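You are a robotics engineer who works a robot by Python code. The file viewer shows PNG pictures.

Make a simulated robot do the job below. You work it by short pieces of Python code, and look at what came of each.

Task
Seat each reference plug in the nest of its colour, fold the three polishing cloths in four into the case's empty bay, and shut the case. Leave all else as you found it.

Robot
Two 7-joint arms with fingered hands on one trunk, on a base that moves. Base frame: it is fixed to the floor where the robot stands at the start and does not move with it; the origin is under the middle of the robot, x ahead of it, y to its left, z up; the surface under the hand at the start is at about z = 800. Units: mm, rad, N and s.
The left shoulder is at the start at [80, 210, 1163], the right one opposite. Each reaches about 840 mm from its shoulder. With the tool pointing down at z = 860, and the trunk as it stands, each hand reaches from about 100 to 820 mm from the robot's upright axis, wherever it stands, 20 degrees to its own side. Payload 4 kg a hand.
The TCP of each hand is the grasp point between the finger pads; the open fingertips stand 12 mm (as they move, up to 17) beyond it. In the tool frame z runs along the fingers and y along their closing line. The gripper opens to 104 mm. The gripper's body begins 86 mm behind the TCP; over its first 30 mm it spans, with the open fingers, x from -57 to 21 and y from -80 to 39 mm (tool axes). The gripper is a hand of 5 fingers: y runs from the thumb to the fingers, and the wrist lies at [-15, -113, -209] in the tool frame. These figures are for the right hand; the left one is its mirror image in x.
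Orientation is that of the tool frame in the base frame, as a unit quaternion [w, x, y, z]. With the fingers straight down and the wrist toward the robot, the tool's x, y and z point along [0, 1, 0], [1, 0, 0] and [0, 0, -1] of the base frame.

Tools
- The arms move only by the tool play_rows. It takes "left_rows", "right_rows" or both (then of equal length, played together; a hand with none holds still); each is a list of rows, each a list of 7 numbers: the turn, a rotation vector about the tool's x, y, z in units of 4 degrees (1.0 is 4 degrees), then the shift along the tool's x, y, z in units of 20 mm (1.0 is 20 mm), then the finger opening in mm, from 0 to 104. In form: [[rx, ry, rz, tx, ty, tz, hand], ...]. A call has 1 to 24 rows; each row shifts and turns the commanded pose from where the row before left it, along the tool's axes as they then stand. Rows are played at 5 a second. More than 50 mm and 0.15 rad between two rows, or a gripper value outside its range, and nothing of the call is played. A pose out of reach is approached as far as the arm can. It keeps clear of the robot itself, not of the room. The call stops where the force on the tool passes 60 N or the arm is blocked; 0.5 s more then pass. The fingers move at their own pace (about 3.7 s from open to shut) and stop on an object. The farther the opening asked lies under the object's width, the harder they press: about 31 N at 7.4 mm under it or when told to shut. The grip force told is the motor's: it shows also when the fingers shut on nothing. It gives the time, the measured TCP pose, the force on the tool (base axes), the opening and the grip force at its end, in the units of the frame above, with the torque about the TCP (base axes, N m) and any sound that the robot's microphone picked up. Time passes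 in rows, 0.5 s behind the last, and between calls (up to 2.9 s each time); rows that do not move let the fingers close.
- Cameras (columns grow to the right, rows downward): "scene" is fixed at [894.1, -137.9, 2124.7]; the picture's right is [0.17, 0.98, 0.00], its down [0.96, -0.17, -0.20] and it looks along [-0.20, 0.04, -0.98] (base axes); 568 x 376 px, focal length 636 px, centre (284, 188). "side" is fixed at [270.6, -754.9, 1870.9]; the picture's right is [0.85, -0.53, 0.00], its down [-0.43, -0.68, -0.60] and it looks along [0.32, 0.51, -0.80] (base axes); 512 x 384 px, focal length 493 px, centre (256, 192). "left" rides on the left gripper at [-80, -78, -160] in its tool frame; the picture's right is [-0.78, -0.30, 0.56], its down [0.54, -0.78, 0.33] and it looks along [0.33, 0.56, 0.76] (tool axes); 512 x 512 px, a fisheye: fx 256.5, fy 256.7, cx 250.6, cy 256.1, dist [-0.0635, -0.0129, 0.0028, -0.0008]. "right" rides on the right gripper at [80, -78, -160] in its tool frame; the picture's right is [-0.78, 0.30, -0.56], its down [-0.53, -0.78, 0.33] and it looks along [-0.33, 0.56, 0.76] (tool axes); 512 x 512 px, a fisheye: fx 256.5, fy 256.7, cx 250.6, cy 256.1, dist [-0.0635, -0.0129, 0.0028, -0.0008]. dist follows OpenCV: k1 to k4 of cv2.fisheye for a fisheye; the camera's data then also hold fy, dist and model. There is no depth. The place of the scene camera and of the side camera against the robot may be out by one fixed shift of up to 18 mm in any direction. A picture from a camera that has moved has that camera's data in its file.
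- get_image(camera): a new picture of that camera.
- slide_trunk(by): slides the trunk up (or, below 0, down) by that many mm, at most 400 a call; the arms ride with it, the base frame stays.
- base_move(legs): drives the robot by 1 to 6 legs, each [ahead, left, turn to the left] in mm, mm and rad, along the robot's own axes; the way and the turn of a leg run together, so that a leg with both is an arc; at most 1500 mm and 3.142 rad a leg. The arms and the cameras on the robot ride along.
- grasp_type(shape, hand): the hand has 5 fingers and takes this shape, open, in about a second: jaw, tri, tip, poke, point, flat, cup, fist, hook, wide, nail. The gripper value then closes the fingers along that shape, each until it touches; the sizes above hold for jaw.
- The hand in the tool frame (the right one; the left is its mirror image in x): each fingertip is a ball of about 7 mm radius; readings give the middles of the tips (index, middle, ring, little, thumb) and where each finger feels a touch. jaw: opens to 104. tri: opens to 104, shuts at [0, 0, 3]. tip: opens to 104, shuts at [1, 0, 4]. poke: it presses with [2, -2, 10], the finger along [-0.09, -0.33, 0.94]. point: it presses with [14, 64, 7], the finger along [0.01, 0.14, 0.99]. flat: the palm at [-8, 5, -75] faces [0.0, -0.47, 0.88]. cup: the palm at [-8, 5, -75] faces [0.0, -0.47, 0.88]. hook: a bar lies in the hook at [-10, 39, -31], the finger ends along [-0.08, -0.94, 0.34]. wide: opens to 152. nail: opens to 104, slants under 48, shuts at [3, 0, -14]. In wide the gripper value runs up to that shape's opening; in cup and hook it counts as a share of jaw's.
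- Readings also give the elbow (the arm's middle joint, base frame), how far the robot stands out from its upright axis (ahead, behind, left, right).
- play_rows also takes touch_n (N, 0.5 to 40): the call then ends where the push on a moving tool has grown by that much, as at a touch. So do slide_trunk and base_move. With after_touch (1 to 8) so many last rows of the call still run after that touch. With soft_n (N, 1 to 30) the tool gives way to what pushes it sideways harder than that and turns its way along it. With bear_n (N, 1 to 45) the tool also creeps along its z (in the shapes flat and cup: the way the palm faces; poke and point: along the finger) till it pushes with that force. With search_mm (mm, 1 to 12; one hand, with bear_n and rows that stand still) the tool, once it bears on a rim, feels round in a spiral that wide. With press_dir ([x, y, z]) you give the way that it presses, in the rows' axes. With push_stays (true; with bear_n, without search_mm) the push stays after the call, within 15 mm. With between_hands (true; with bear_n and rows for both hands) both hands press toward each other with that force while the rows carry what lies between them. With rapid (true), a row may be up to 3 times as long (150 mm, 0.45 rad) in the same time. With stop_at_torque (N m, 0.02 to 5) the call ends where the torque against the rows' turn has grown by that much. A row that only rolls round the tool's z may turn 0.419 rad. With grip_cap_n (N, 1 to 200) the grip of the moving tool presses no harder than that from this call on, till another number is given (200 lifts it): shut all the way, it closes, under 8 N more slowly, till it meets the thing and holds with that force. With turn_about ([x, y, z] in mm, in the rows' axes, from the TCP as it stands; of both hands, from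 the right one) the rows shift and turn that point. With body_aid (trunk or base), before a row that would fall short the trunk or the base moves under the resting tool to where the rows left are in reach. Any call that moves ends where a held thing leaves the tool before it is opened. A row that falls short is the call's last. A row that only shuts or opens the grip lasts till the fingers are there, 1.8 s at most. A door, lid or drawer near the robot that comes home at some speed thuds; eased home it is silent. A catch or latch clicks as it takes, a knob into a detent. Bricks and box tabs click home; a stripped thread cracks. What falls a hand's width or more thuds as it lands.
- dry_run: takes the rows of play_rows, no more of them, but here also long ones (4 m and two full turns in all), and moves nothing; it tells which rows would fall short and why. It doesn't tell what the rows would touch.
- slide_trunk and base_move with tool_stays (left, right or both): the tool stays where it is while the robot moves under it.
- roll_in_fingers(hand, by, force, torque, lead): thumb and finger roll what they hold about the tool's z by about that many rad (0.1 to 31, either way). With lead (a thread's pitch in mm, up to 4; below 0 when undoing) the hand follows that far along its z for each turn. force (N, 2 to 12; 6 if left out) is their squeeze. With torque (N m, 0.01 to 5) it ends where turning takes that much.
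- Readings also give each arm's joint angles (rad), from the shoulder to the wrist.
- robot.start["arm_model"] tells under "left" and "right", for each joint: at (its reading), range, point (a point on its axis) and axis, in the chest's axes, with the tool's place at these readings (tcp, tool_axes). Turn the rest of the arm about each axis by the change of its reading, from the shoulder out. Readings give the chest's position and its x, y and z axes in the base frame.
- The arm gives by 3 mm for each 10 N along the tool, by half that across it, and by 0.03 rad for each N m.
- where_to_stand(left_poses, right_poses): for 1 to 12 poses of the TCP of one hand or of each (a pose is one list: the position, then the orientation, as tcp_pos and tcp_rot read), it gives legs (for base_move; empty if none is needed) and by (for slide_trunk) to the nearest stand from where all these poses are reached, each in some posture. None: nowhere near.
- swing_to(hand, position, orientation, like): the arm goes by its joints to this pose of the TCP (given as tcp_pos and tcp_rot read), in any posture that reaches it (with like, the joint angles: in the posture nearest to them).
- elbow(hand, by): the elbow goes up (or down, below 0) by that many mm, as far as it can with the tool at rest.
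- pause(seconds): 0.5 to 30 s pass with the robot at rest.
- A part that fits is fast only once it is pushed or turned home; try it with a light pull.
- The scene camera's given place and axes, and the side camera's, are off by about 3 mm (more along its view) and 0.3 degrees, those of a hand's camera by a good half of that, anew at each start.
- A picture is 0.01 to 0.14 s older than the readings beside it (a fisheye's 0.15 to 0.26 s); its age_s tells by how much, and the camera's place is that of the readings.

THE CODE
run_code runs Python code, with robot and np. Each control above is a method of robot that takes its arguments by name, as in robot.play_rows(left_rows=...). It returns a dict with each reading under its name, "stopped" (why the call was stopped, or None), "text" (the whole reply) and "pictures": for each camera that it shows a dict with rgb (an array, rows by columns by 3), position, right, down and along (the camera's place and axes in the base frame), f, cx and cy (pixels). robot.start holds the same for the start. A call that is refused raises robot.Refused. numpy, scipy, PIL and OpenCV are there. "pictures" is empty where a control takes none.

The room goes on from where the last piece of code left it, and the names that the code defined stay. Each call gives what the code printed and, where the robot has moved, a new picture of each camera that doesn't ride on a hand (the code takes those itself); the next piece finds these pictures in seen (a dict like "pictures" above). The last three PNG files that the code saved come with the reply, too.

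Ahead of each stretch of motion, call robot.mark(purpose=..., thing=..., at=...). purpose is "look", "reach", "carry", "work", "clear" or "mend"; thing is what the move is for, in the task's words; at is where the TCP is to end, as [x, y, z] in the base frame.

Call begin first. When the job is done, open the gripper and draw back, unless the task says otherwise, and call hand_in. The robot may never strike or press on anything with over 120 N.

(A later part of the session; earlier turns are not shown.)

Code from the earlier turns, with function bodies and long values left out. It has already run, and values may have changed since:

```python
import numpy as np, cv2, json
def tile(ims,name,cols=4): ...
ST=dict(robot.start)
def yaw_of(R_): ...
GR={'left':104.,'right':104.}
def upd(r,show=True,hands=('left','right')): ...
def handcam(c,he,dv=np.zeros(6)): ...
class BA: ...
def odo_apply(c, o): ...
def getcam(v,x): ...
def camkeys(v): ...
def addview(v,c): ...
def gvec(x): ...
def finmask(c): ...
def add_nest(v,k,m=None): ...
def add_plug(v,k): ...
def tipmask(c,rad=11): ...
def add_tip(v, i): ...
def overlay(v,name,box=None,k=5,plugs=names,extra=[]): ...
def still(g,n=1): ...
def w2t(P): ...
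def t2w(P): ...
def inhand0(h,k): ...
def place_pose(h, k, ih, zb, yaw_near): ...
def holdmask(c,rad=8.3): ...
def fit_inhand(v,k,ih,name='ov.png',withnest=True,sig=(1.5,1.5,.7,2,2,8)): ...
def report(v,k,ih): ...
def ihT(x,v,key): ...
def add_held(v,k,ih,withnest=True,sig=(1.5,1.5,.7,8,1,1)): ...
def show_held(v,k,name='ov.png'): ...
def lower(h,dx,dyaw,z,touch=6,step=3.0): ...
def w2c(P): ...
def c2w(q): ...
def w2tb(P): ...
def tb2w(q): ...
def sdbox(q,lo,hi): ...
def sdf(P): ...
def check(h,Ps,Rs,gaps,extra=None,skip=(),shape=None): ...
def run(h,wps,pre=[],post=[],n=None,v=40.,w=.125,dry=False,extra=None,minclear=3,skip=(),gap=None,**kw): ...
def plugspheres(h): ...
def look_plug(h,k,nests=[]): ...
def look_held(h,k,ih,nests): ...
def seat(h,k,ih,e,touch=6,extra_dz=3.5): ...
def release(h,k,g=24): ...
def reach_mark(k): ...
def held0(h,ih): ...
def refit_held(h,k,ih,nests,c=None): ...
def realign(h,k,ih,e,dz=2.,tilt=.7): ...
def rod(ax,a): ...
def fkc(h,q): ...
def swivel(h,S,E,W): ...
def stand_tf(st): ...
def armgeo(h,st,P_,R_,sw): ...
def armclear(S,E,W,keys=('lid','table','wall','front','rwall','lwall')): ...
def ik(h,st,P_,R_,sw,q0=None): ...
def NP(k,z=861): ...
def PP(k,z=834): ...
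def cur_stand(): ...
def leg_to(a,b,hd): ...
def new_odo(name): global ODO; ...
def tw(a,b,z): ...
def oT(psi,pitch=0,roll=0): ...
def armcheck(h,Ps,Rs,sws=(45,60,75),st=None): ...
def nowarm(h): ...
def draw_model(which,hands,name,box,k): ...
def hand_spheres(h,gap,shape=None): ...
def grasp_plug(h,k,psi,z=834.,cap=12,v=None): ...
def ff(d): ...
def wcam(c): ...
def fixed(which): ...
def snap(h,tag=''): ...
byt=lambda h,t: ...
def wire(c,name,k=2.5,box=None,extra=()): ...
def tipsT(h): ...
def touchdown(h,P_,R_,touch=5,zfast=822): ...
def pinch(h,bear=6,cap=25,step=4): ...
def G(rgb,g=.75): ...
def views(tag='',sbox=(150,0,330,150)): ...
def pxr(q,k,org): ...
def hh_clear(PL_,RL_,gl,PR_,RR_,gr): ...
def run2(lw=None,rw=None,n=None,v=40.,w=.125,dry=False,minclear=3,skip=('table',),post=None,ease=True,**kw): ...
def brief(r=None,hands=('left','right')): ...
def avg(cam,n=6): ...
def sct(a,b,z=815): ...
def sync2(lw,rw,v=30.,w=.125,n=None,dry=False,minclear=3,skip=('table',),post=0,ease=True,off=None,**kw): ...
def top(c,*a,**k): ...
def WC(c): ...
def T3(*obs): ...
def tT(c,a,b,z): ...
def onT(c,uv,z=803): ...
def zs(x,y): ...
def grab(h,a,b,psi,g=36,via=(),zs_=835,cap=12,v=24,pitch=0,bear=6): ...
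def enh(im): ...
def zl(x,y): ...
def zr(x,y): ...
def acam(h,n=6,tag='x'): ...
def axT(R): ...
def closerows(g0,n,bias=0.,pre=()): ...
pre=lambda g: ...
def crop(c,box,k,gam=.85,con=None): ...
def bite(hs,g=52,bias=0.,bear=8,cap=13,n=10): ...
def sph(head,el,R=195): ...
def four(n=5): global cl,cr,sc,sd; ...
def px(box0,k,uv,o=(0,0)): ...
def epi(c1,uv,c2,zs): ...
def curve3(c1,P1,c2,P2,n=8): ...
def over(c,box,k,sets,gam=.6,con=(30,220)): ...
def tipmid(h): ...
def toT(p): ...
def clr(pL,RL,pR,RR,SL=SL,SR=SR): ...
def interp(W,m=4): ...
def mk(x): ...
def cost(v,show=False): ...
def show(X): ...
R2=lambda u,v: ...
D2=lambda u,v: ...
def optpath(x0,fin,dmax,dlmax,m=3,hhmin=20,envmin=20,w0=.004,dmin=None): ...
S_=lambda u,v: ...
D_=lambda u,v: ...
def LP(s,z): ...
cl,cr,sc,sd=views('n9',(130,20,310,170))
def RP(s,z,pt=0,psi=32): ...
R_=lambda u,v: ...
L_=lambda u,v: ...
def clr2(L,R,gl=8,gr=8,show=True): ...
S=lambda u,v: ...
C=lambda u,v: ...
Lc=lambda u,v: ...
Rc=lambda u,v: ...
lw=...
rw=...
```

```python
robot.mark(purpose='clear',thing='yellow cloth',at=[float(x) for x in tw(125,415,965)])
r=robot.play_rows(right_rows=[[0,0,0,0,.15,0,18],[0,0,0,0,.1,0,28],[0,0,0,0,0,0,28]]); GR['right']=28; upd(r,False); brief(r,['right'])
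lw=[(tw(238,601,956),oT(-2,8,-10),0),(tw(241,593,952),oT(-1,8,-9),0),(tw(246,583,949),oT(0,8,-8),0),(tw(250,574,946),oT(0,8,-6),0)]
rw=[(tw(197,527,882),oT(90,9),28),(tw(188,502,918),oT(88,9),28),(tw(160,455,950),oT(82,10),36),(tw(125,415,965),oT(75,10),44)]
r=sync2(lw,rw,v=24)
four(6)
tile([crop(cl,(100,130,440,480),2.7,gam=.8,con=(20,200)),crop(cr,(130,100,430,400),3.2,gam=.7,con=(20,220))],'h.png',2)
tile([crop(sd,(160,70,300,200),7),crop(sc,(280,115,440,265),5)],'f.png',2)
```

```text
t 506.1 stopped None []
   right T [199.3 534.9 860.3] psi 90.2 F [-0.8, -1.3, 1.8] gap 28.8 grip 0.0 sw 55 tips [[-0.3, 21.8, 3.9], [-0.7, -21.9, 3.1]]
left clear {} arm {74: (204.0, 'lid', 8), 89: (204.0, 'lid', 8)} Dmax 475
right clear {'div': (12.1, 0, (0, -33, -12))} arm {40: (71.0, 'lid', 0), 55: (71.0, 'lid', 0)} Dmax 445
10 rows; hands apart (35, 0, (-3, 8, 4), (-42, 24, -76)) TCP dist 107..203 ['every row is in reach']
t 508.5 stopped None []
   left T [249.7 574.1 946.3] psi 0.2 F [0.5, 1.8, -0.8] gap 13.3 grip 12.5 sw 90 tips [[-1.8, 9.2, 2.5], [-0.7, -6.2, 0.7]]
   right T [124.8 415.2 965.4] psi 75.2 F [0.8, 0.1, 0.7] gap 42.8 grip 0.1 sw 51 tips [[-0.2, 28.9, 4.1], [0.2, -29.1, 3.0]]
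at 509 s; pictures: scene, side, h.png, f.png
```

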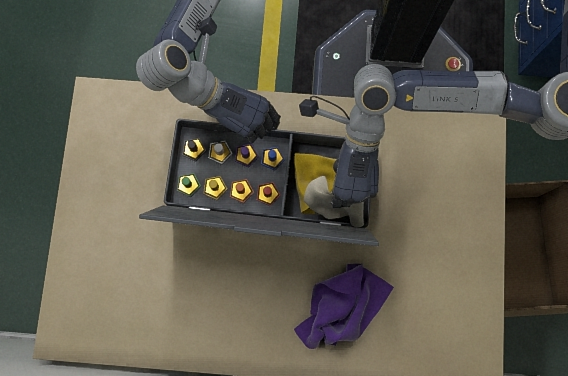

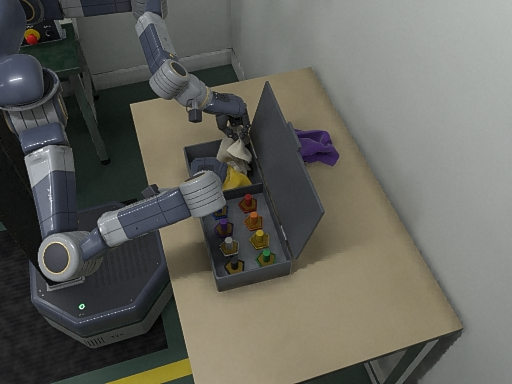

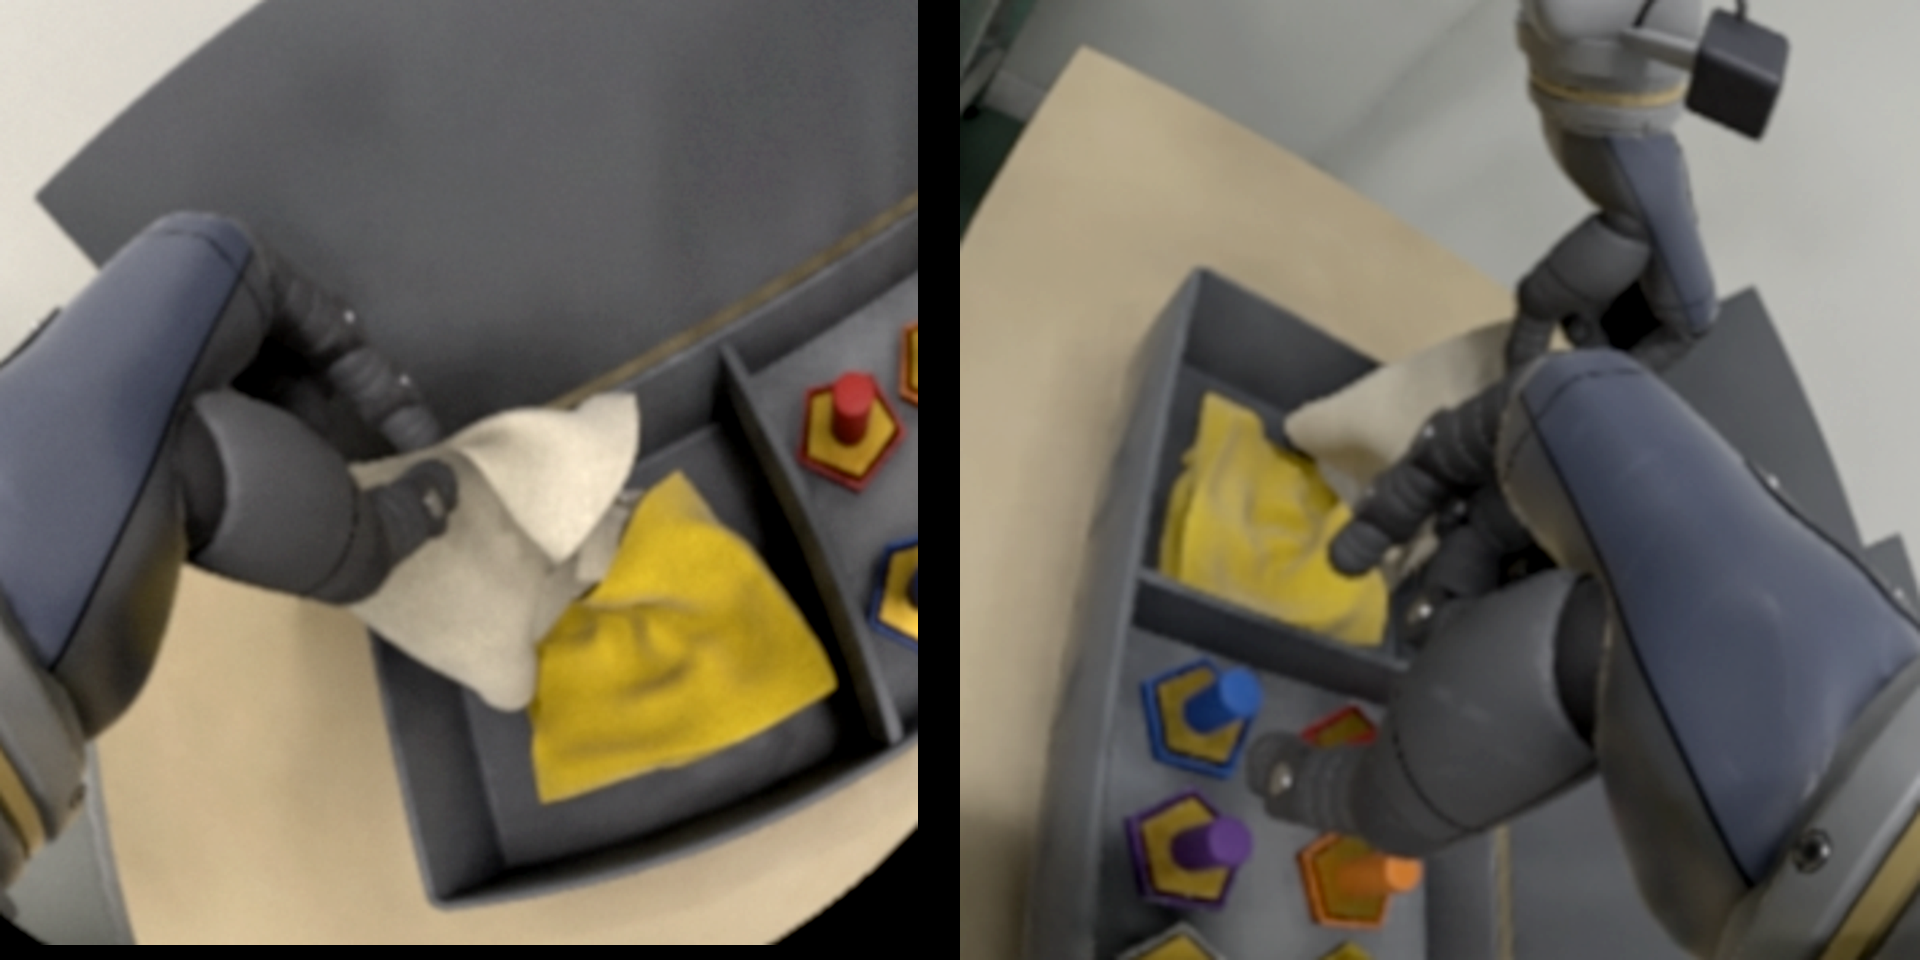

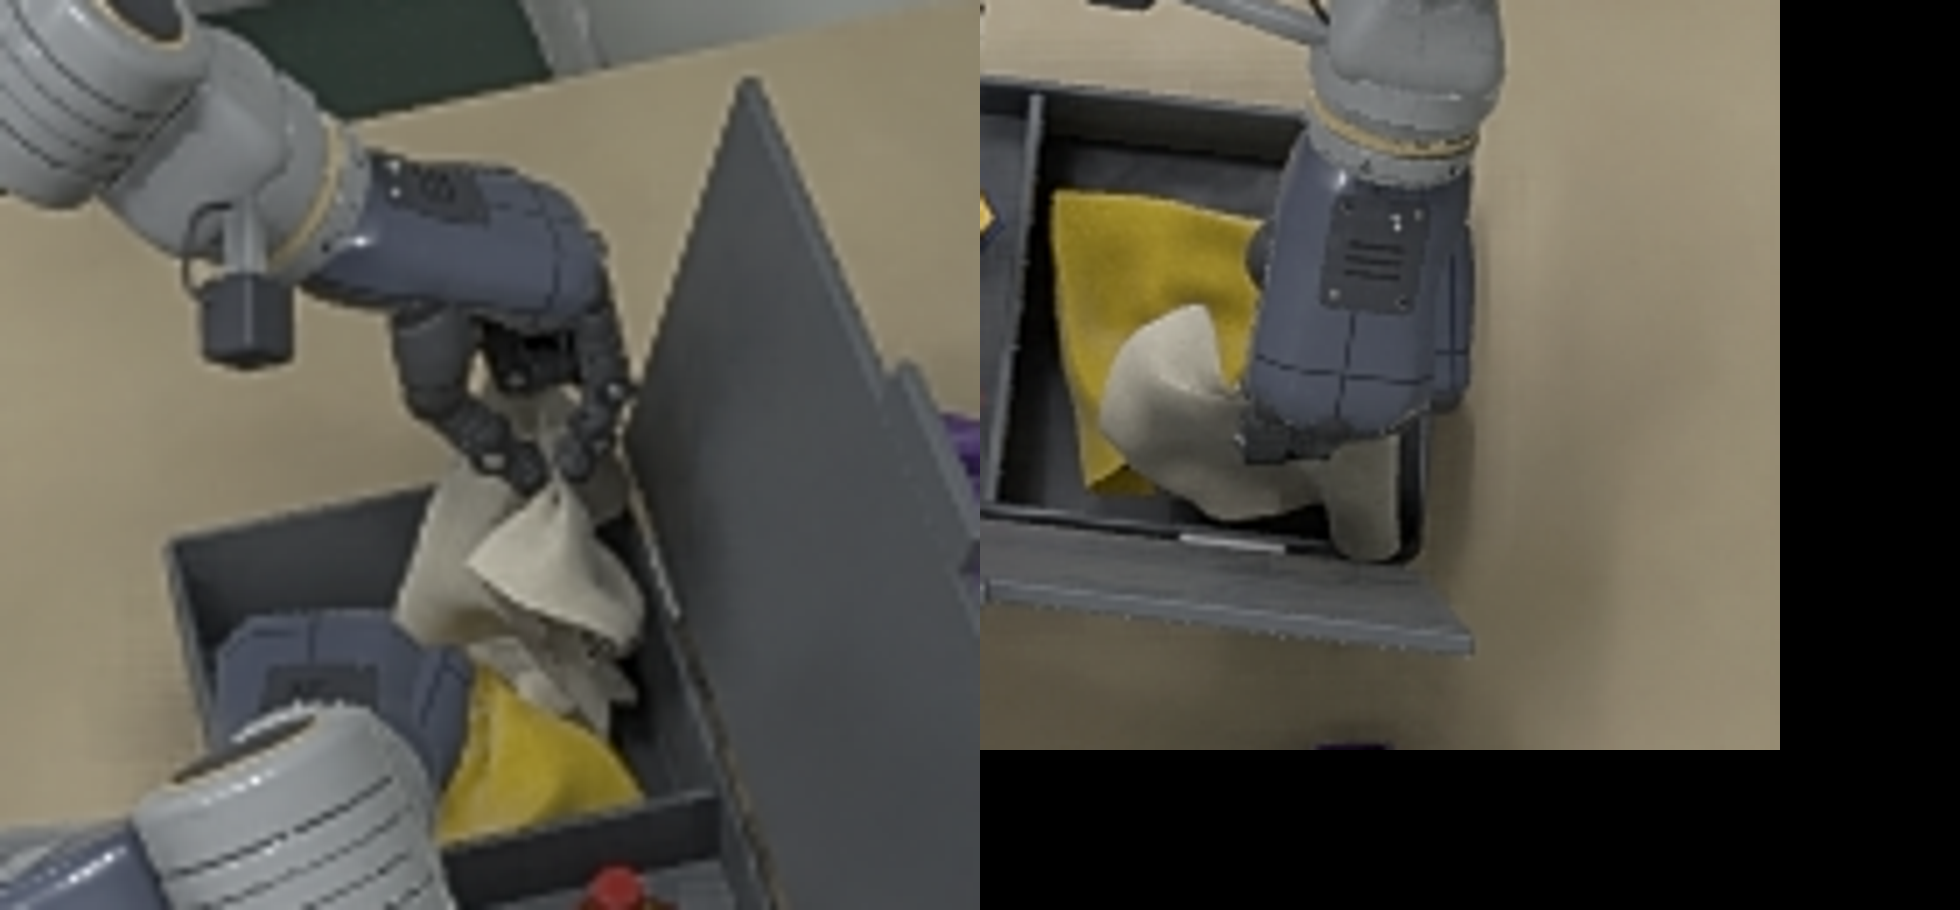

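```python
S=lambda u,v:px((160,70),7,(u,v)); C=lambda u,v:px((280,115),5,(u,v),(980,0)); Lc=lambda u,v:px((100,130),2.7,(u,v)); Rc=lambda u,v:px((130,100),3.2,(u,v),(960,0))
print('near spine corner',T3((sd,S(398,615)),(cl,Lc(515,708)),(cr,Rc(1287,425))))
print('top hem apex',T3((sd,S(468,565)),(cl,Lc(560,558)),(sc,C(1205,306))))
print('far hem lobe',T3((sd,S(630,645)),(cl,Lc(633,398))))
print('W3',T3((sd,S(635,700)),(cl,Lc(645,493))))
print('far spine',T3((sd,S(615,520)),(sc,C(1372,560))))
print('yellow corners',T3((cl,Lc(835,685)),(sc,C(1053,192))),T3((cl,Lc(678,472)),(sc,C(1088,487)),(sd,S(642,795))),T3((cl,Lc(542,800)),(cr,Rc(1208,395))))
print('link',T3((cl,Lc(580,595)),(sd,S(520,690))))
tile([crop(cl,(220,250,370,410),6,gam=.8,con=(20,220)),crop(sd,(205,125,265,195),14,gam=.7,con=(30,230))],'h.png',2)
```

```text
near spine corner (array([196.7, 611.6, 832.1]), array([ 0.1,  2.1, -0.4,  0.4,  0.9, -0.3]))
top hem apex (array([213.4, 549.6, 933.4]), array([ 0.4, -0.6, -0.1,  0.3, -0.8,  0.3]))
far hem lobe (array([260.7, 514.5, 907.2]), array([-0.5,  0.6, -0.2, -0.2]))
W3 (array([255.8, 528.6, 848.8]), array([-4.3,  3.5, -1.6, -1.7]))
far spine (array([291.6, 628.9, 845.7]), array([ 0.2,  0.1,  0.1, -0.2]))
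yellow corners (array([146.6, 490.7, 836.2]), array([ 0.3, -0. ,  0.5,  0.2])) (array([265.9, 512.9, 820.2]), array([-0.2, -0. , -0.1, -0.2,  0.2,  0.2])) (array([153. , 615.7, 822.3]), array([-0.1,  0.4,  0.3,  0.5]))
link (array([233.6, 570.8, 828.2]), array([-0.1, -0.1, -0.2,  0.1]))
at 509 s; pictures: h.png
```

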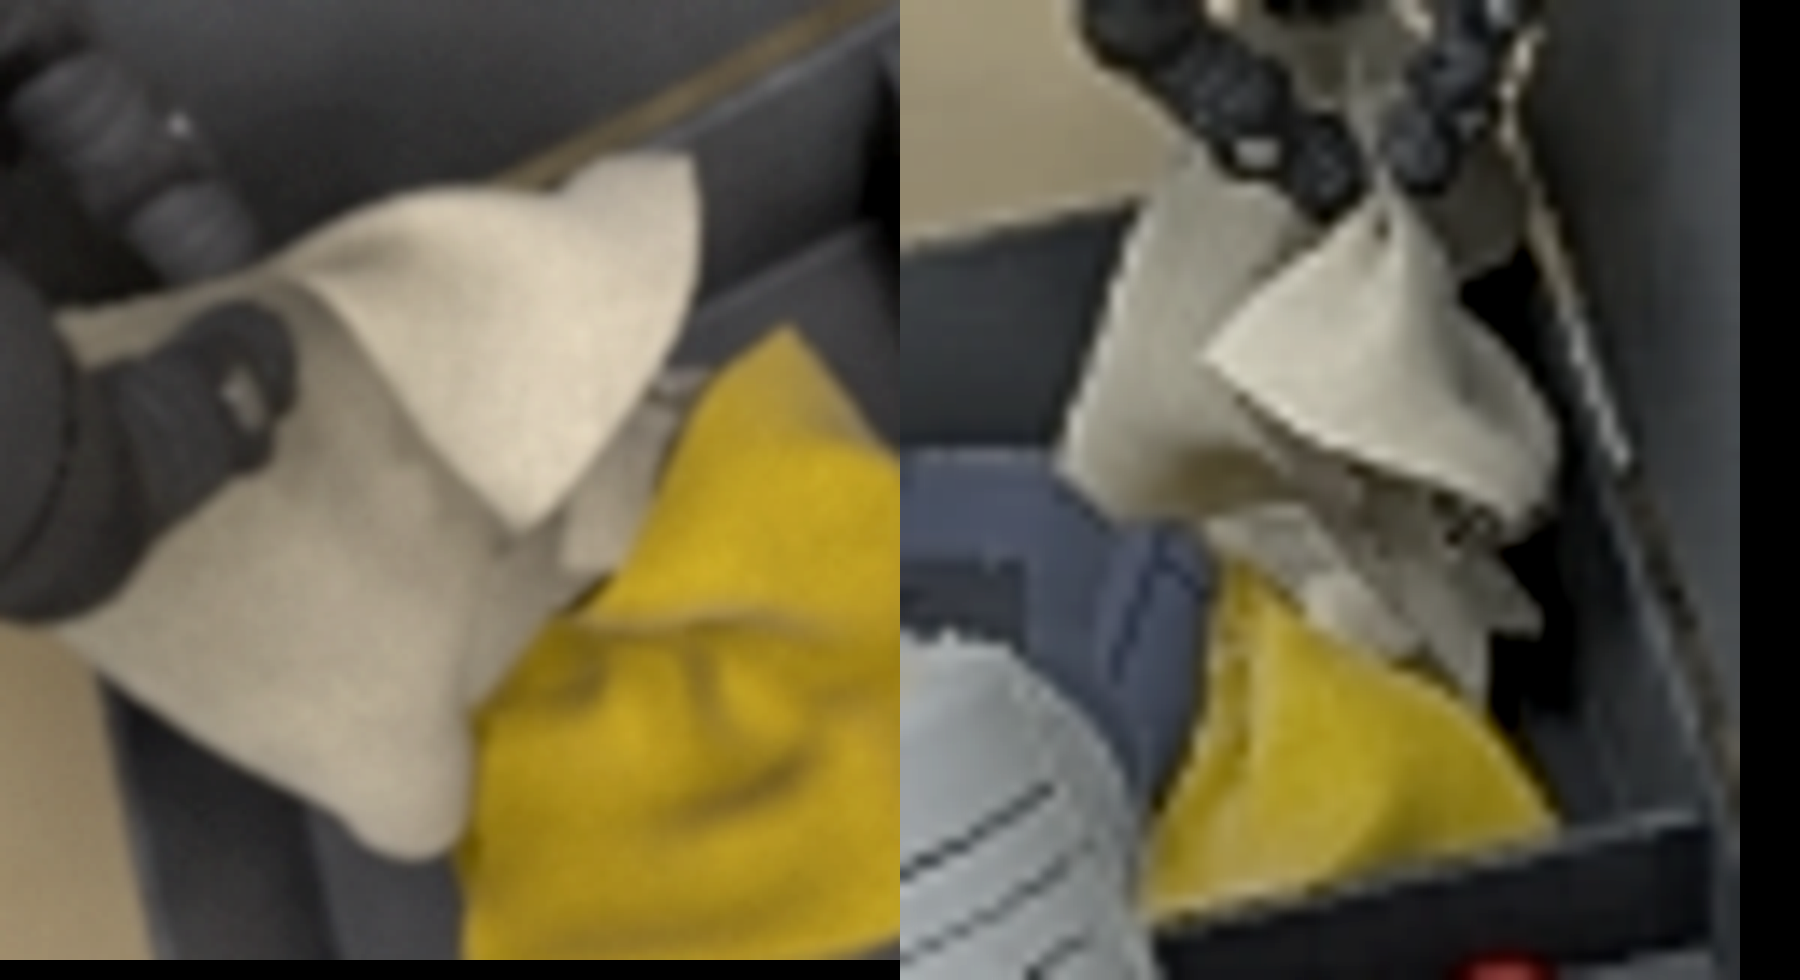

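```python
R_=(125,415,965,75,10,0)
for L in [(285,572,952,-6,24,-6),(279,572,925,-6,24,-6),(255,572,903,-4,20,-4),(215,572,886,0,15,-2),(180,572,875,5,11,0),(153,572,867,8,7,0)]:
    clr2(L,R_,gr=44)
lw=[(tw(268,573,952),oT(-3,16,-6),0),(tw(285,572,952),oT(-6,24,-6),0)]
robot.mark(purpose='carry',thing='lay the folded white cloth on the yellow in the bay',at=[float(x) for x in tw(153,572,867)])
r=run2(lw=lw,v=14)
four(6)
tile([crop(cl,(100,130,440,480),2.7,gam=.8,con=(20,200)),crop(cr,(130,100,430,400),3.2,gam=.7,con=(20,220))],'h.png',2)
tile([crop(sd,(160,70,300,200),7),crop(sc,(280,115,440,265),5)],'f.png',2)
```

```text
hh 60 ((-86, -88, -173), (6, 24, -76)) L {'lid': 12.4} R {}
hh 49 ((-86, -88, -173), (3, 37, -52)) L {'lid': 10.7} R {}
hh 36 ((-86, -88, -173), (3, 37, -52)) L {'lid': 26.3} R {}
hh 32 ((-86, -88, -173), (3, 37, -52)) L {} R {}
hh 32 ((-86, -88, -173), (6, 24, -76)) L {'front': 21.4} R {}
hh 38 ((-86, -88, -173), (6, 24, -76)) L {'front': 2.7} R {}
left clear {'lid': (14.7, 4, (-3, 8, 4))} arm {75: (177.0, 'front', 4), 90: (177.0, 'front', 4)} Dmax 472
5 rows; hands apart (59, 3, (-86, -88, -173), (6, 24, -76)) ['every row is in reach']
t 509.9 stopped None []
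   left T [285.2 571.8 951.2] psi -6.5 F [0.6, 1.1, -1.3] gap 13.3 grip 13.2 sw 96 tips [[-1.8, 9.2, 2.5], [-0.7, -6.2, 0.7]]
at 510 s; pictures: scene, side, h.png, f.png
```

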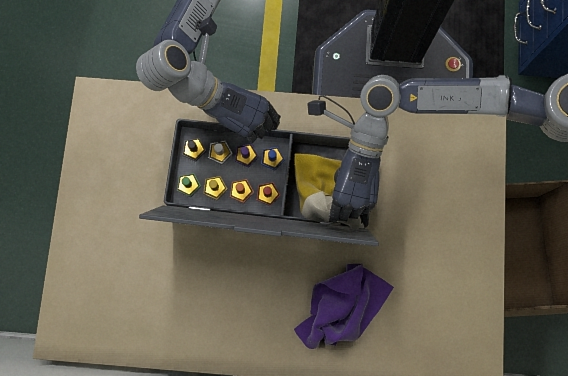

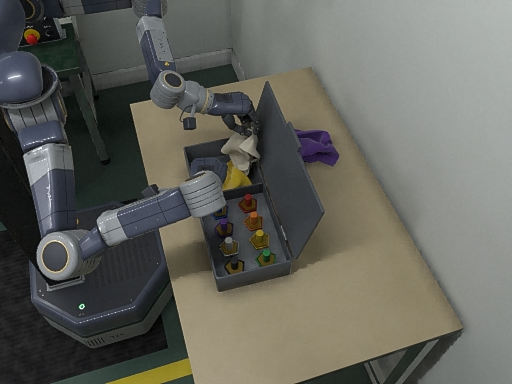

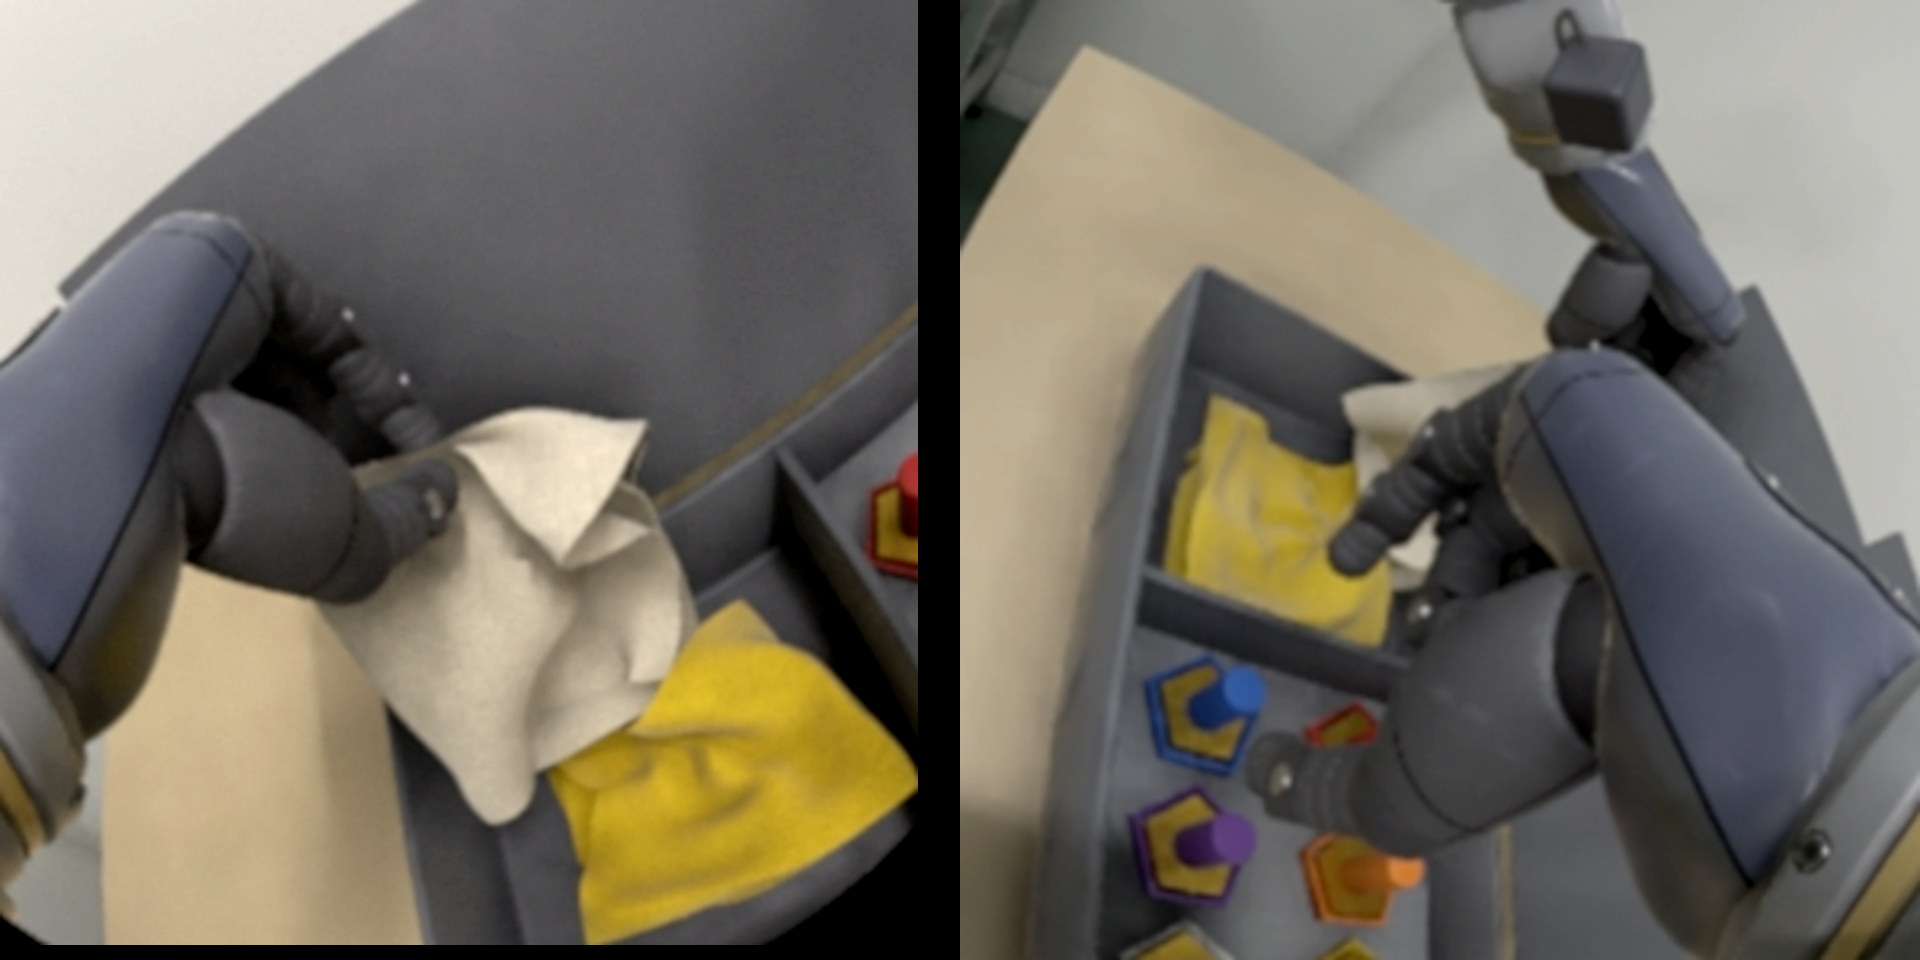

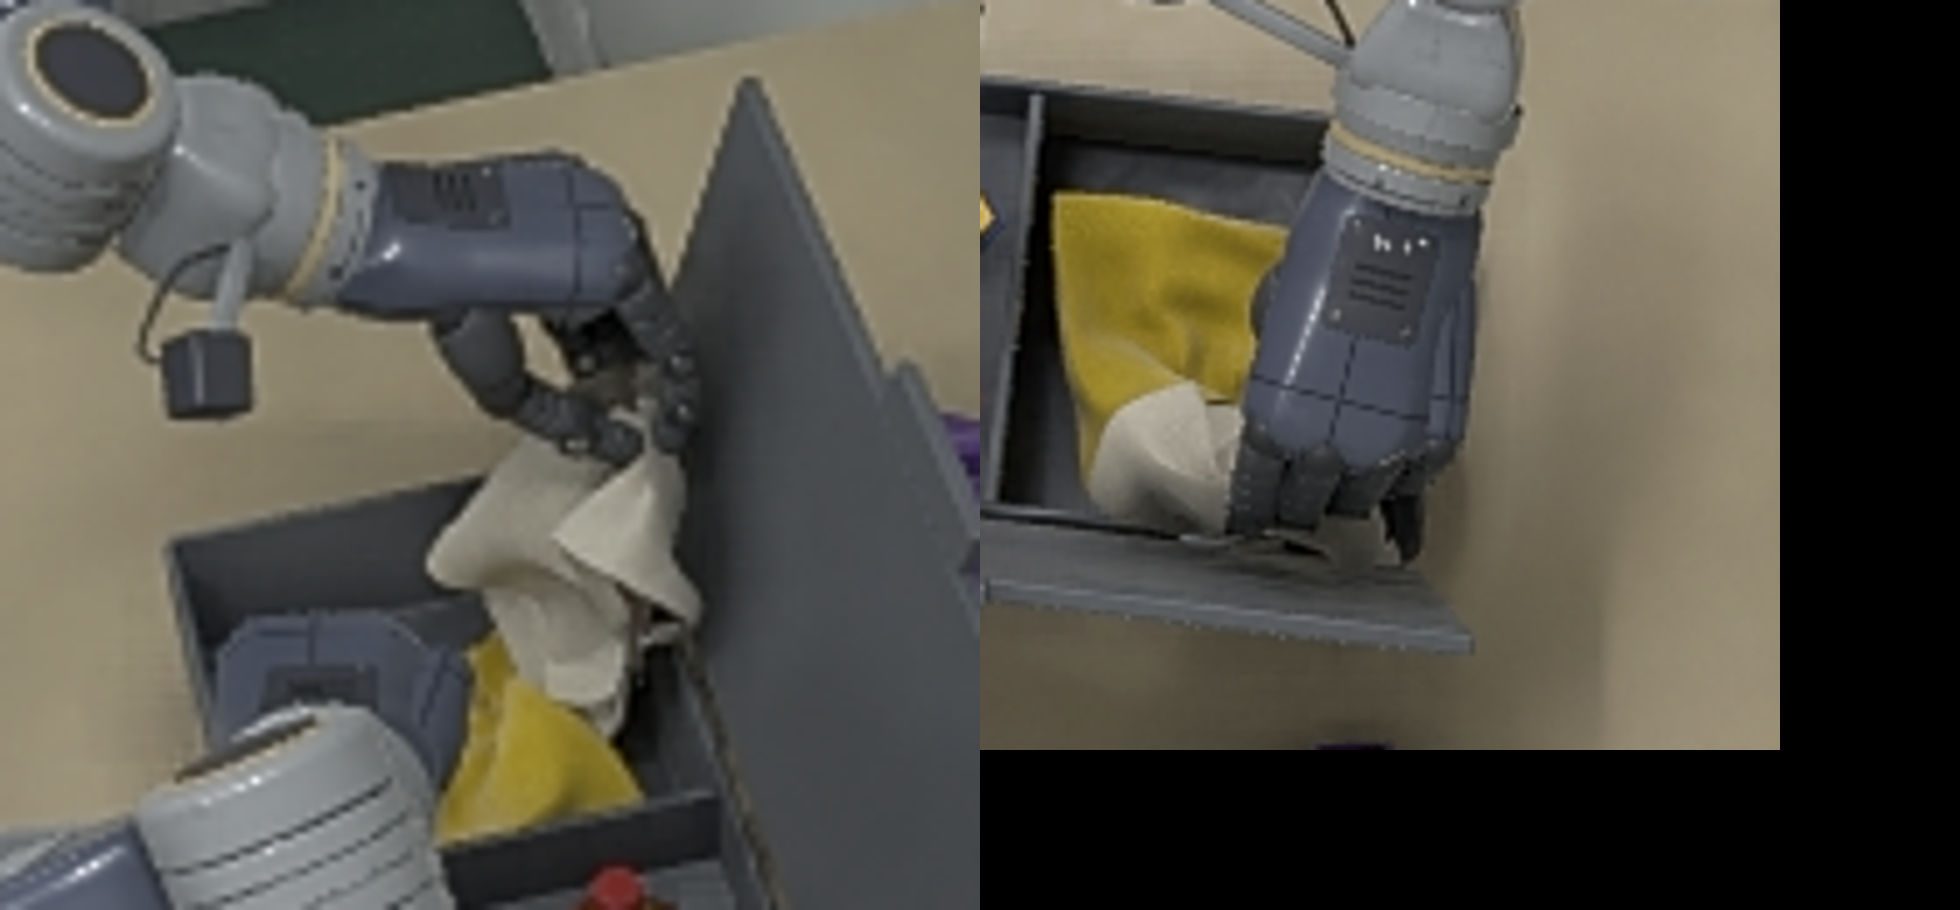

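```python
print('near spine corner',T3((sd,S(428,568)),(cl,Lc(497,823)),(cr,Rc(1345,398))))
print('top hem apex',T3((sd,S(553,535)),(cl,Lc(563,562)),(sc,C(1195,381))))
print('far hem lobe',T3((sd,S(700,605)),(cl,Lc(645,422))))
print('near hem, middle',T3((sd,S(482,595)),(cl,Lc(533,768))))
print('W1',T3((sd,S(552,690)),(cl,Lc(632,680))))
print('link',T3((cl,Lc(637,725)),(sd,S(540,692))))
tile([crop(cl,(200,260,370,450),5,gam=.8,con=(20,220)),crop(sd,(205,120,270,190),14,gam=.7,con=(30,230))],'h.png',2)
print(ST['left_joint angles'])
```

```text
near spine corner (array([212.5, 618.8, 858.1]), array([ 0.1, -0.7,  0.1, -0.1, -0.3, -0. ]))
top hem apex (array([243.1, 548.9, 937.2]), array([-0.4,  0.2, -0.1, -0.1, -0. ,  0.1]))
far hem lobe (array([285.5, 512.3, 918.9]), array([-0.9,  1.6, -0.6, -0.3]))
near hem, middle (array([230. , 602.9, 852.3]), array([ 0.3, -0.4,  0.1,  0.1]))
W1 (array([248.7, 560.8, 841.3]), array([ 1.5, -1.5,  0.6,  0.6]))
link (array([239. , 569.3, 823.8]), array([-0.4, -0.4, -0.9,  0.8]))
[-0.279, 1.491, -1.752, 1.285, 0.44, -1.299, 1.752]
at 510 s; pictures: h.png
```

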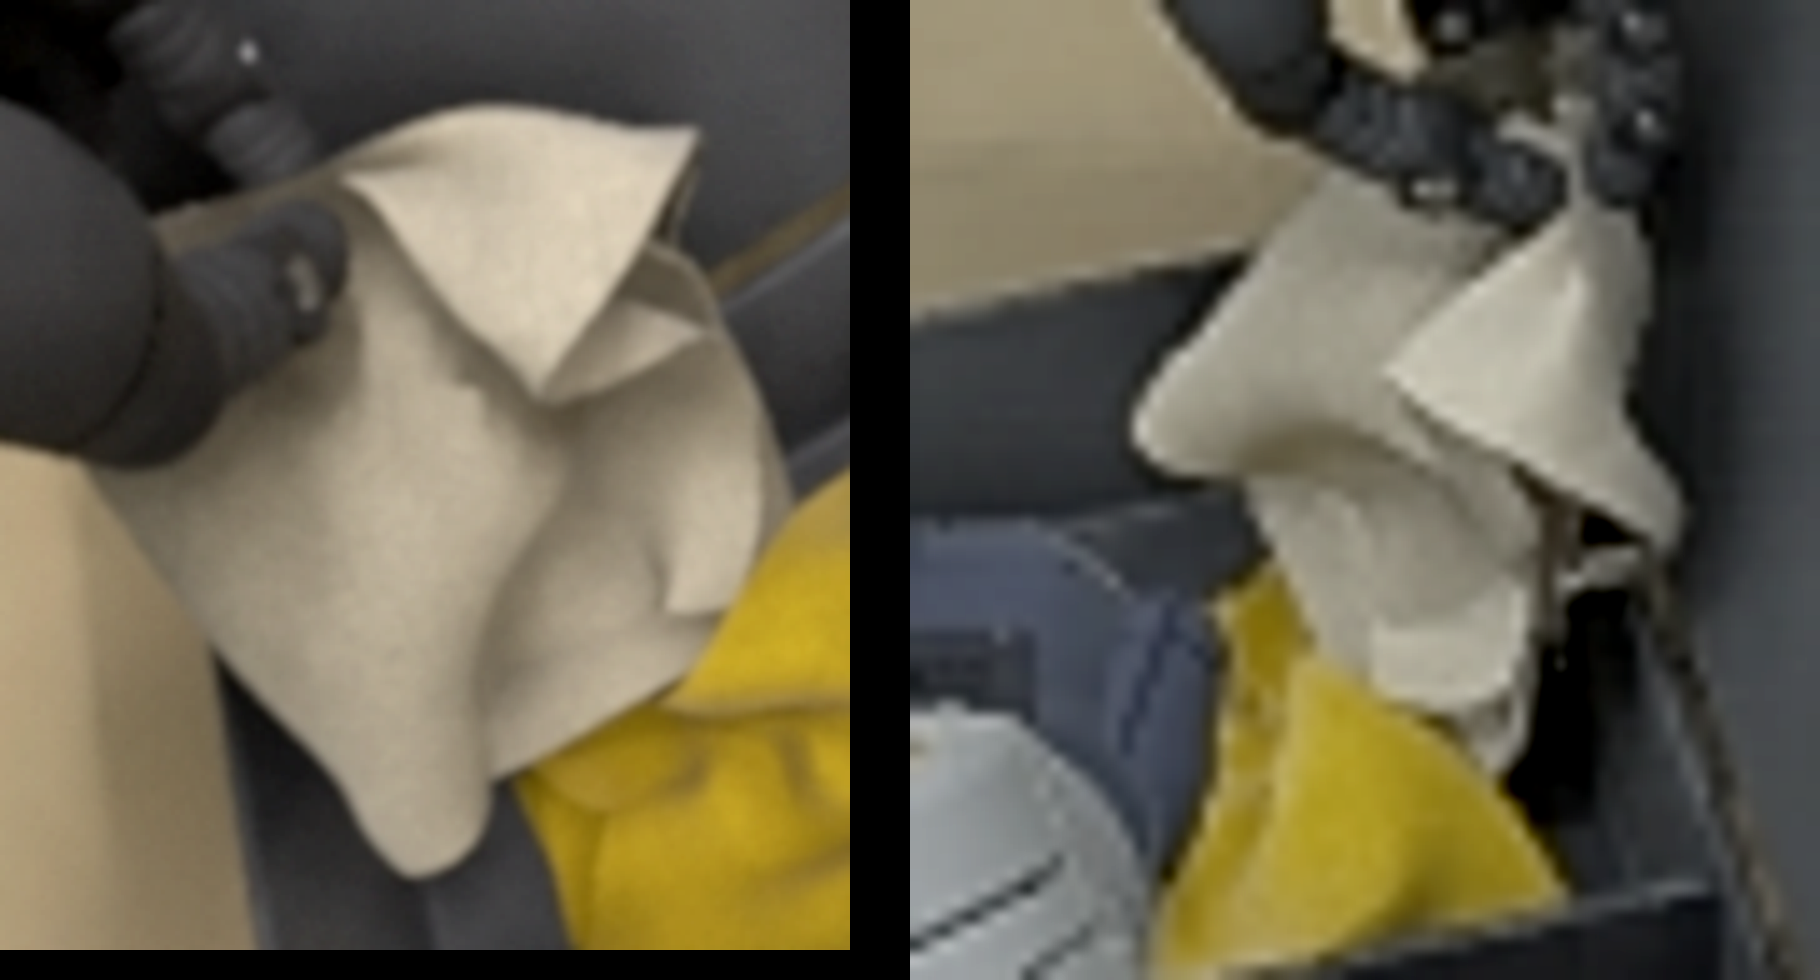

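```python
lw=[(tw(275,572,928),oT(-6,22,-6),0),(tw(258,572,908),oT(-5,20,-4),0),(tw(225,572,904),oT(-2,18,-2),0),(tw(190,572,899),oT(2,15,0),0)]
r=run2(lw=lw,v=14)
four(6)
tile([crop(cl,(100,130,440,480),2.7,gam=.8,con=(20,200)),crop(cr,(130,100,430,400),3.2,gam=.7,con=(20,220))],'h.png',2)
tile([crop(sd,(160,70,300,200),7),crop(sc,(280,115,440,265),5)],'f.png',2)
```

```text
left clear {'lid': (14.4, 0, (-3, 8, 4))} arm {81: (149.0, 'front', 4), 96: (149.0, 'front', 4)} Dmax 466
11 rows; hands apart (36, 5, (-86, -88, -173), (3, 37, -52)) ['every row is in reach']
t 512.7 stopped None []
   left T [189.6 571.4 899.5] psi 2.3 F [-0.2, 1.8, -1.5] gap 13.3 grip 12.8 sw 90 tips [[-1.8, 9.2, 2.5], [-0.7, -6.2, 0.7]]
at 513 s; pictures: scene, side, h.png, f.png
```

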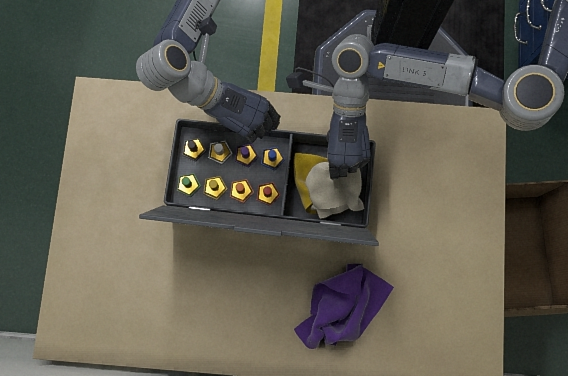

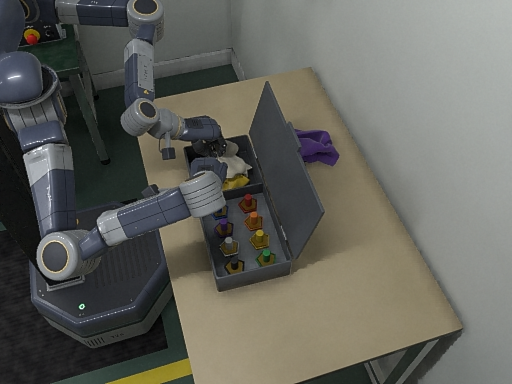

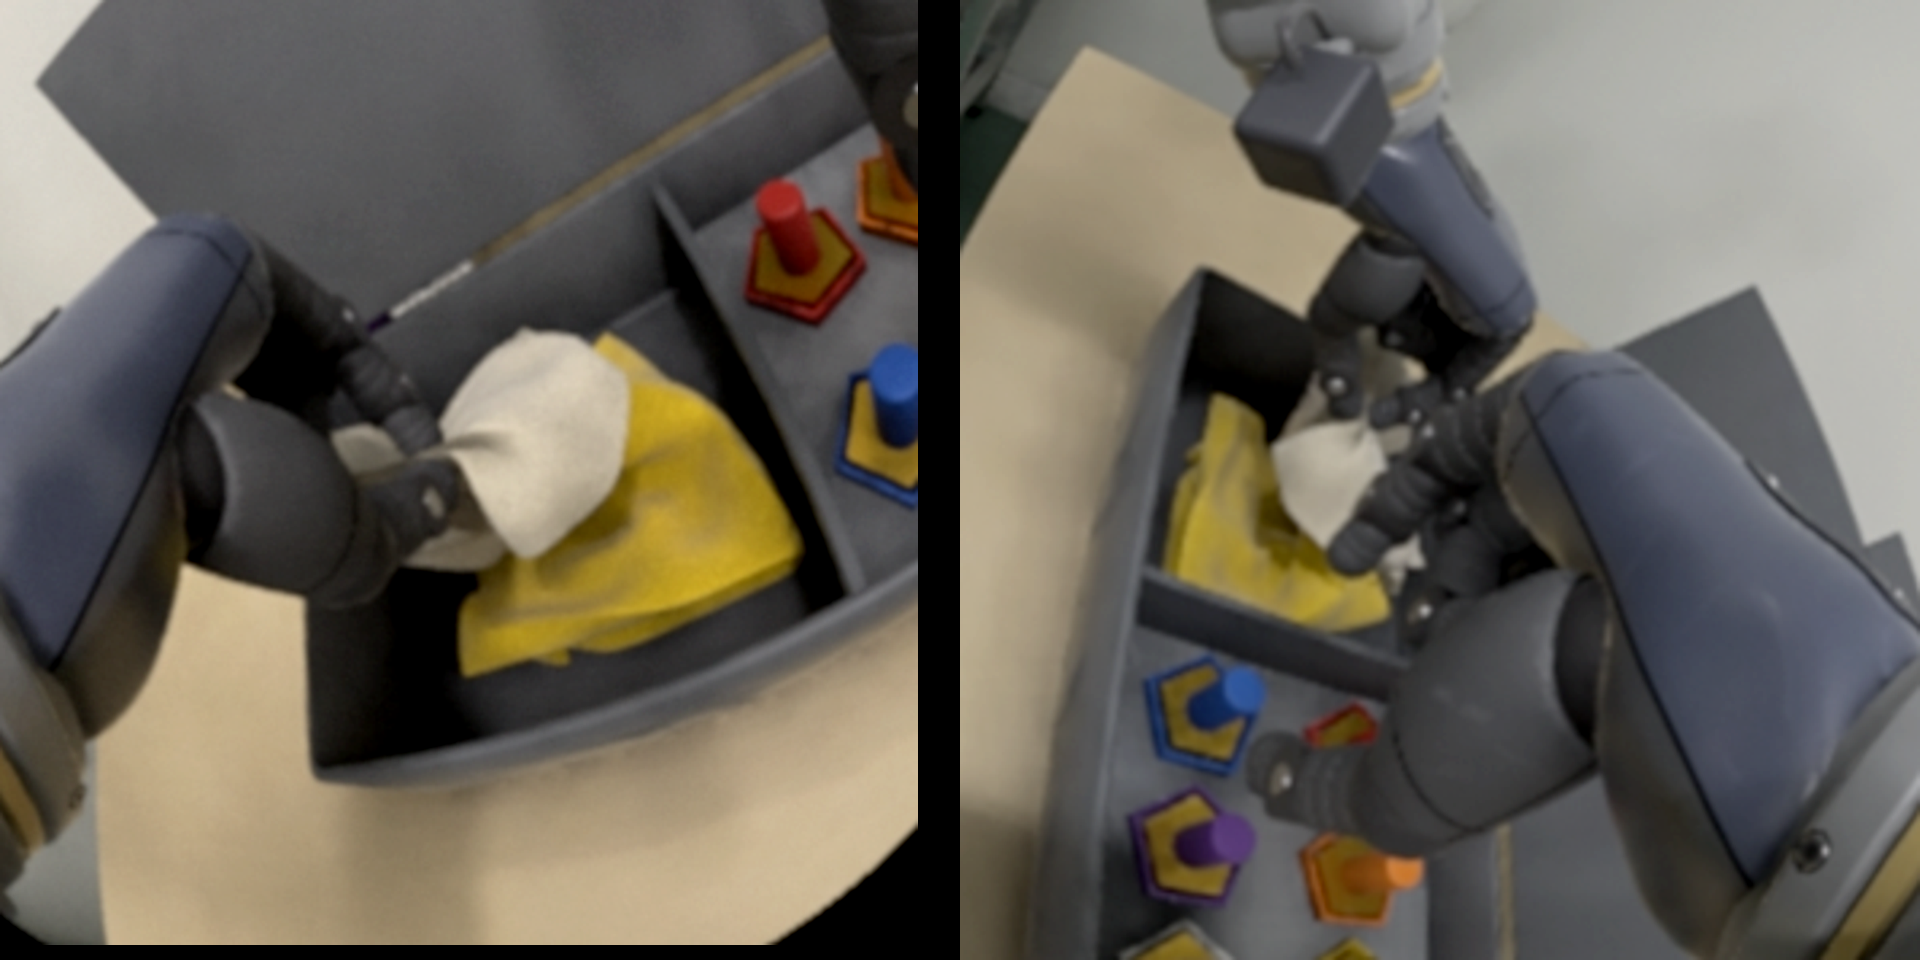

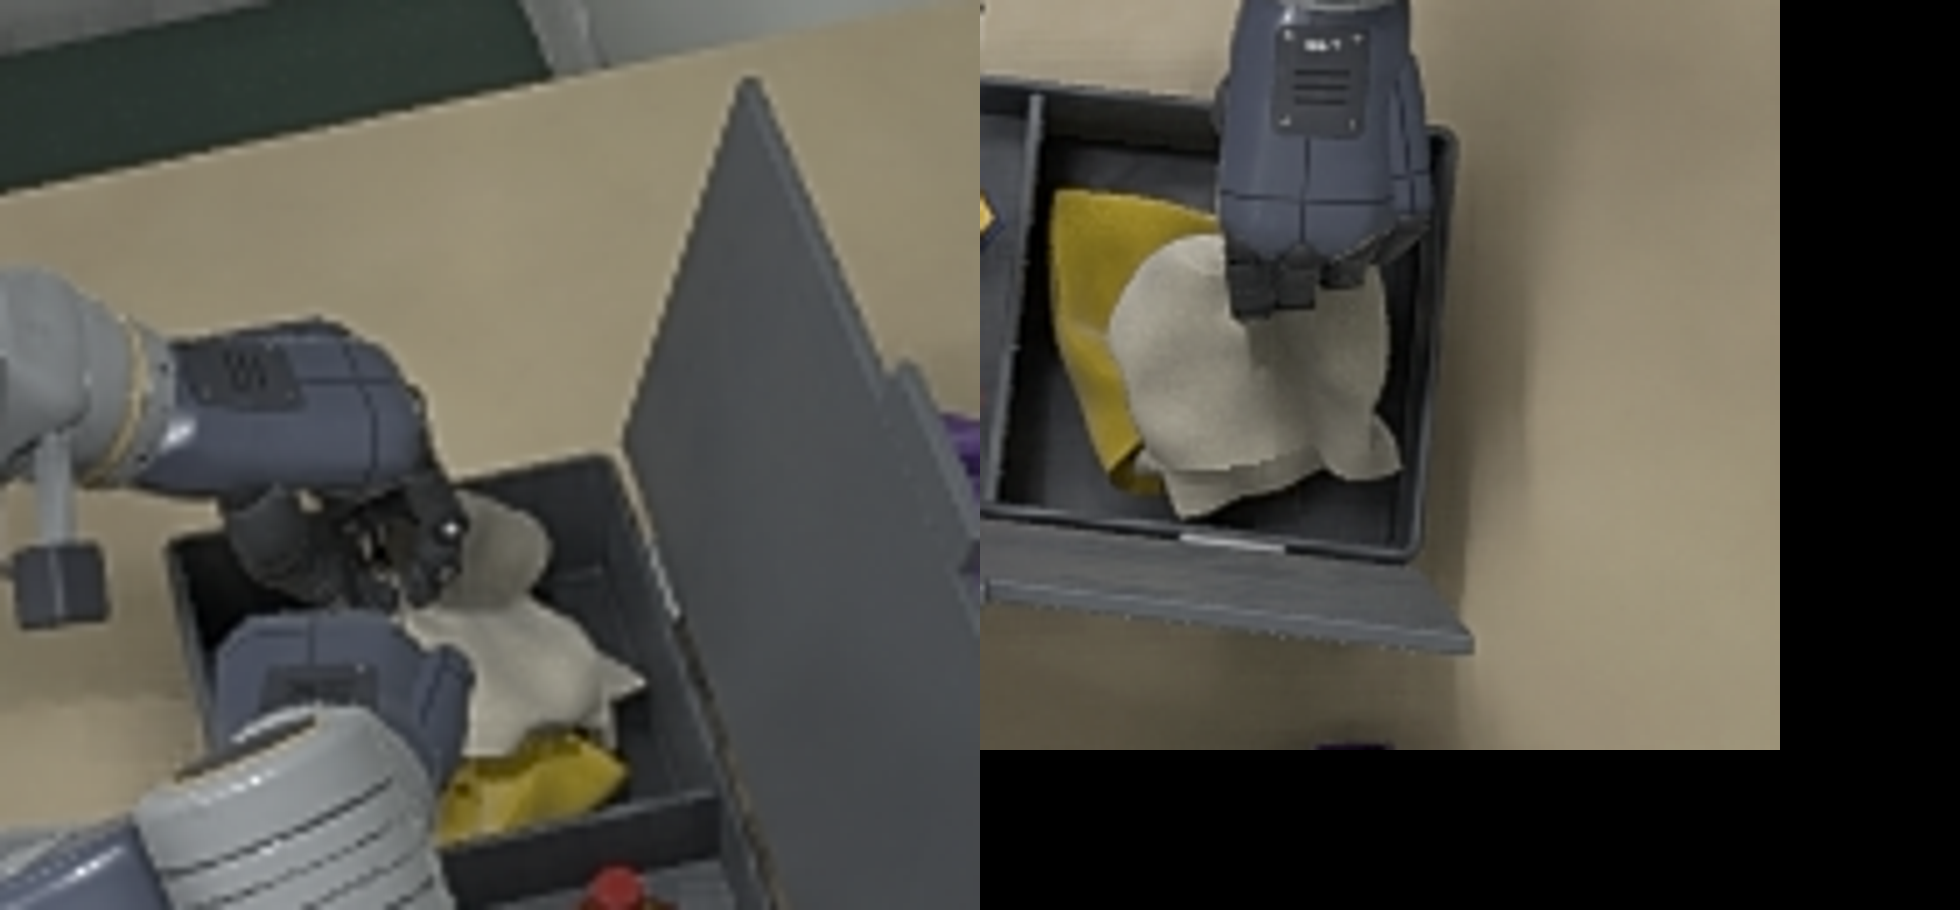

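```python
for L in [(156,568,868,8,9,0),(153,568,872,8,10,0),(158,568,862,8,5,0)]:
    clr2(L,R_,gr=44)
clr2((161,568,870,8,9,0),R_,gl=26,gr=44)
lw=[(tw(170,570,886),oT(6,12,0),0),(tw(155,567,869),oT(9,9,0),0)]
r=run2(lw=lw,v=12)
four(6)
tile([crop(cl,(100,130,440,480),2.7,gam=.8,con=(20,200)),crop(cr,(130,100,430,400),3.2,gam=.7,con=(20,220))],'h.png',2)
tile([crop(sd,(160,70,300,200),7),crop(sc,(280,115,440,265),5)],'f.png',2)
```

```text
hh 38 ((-86, -88, -173), (6, 24, -76)) L {'front': 5.3} R {}
hh 42 ((-86, -88, -173), (6, 24, -76)) L {'front': 4.8} R {}
hh 28 ((-86, -88, -173), (6, 24, -76)) L {'front': 6.6} R {}
hh 34 ((-86, -88, -173), (6, 24, -76)) L {'front': 2.4} R {}
left clear {'front': (7.8, 5, (0, -20, -12))} arm {75: (166.0, 'front', 5), 90: (166.0, 'front', 5)} Dmax 482
6 rows; hands apart (36, 5, (-86, -88, -173), (6, 24, -76)) ['every row is in reach']
t 514.4 stopped None []
   left T [155.7 566.8 869.4] psi 8.9 F [0.5, 1.7, -0.9] gap 13.0 grip 12.7 sw 87 tips [[-1.8, 9.2, 2.5], [-0.7, -6.2, 0.7]]
at 514 s; pictures: scene, side, h.png, f.png
```

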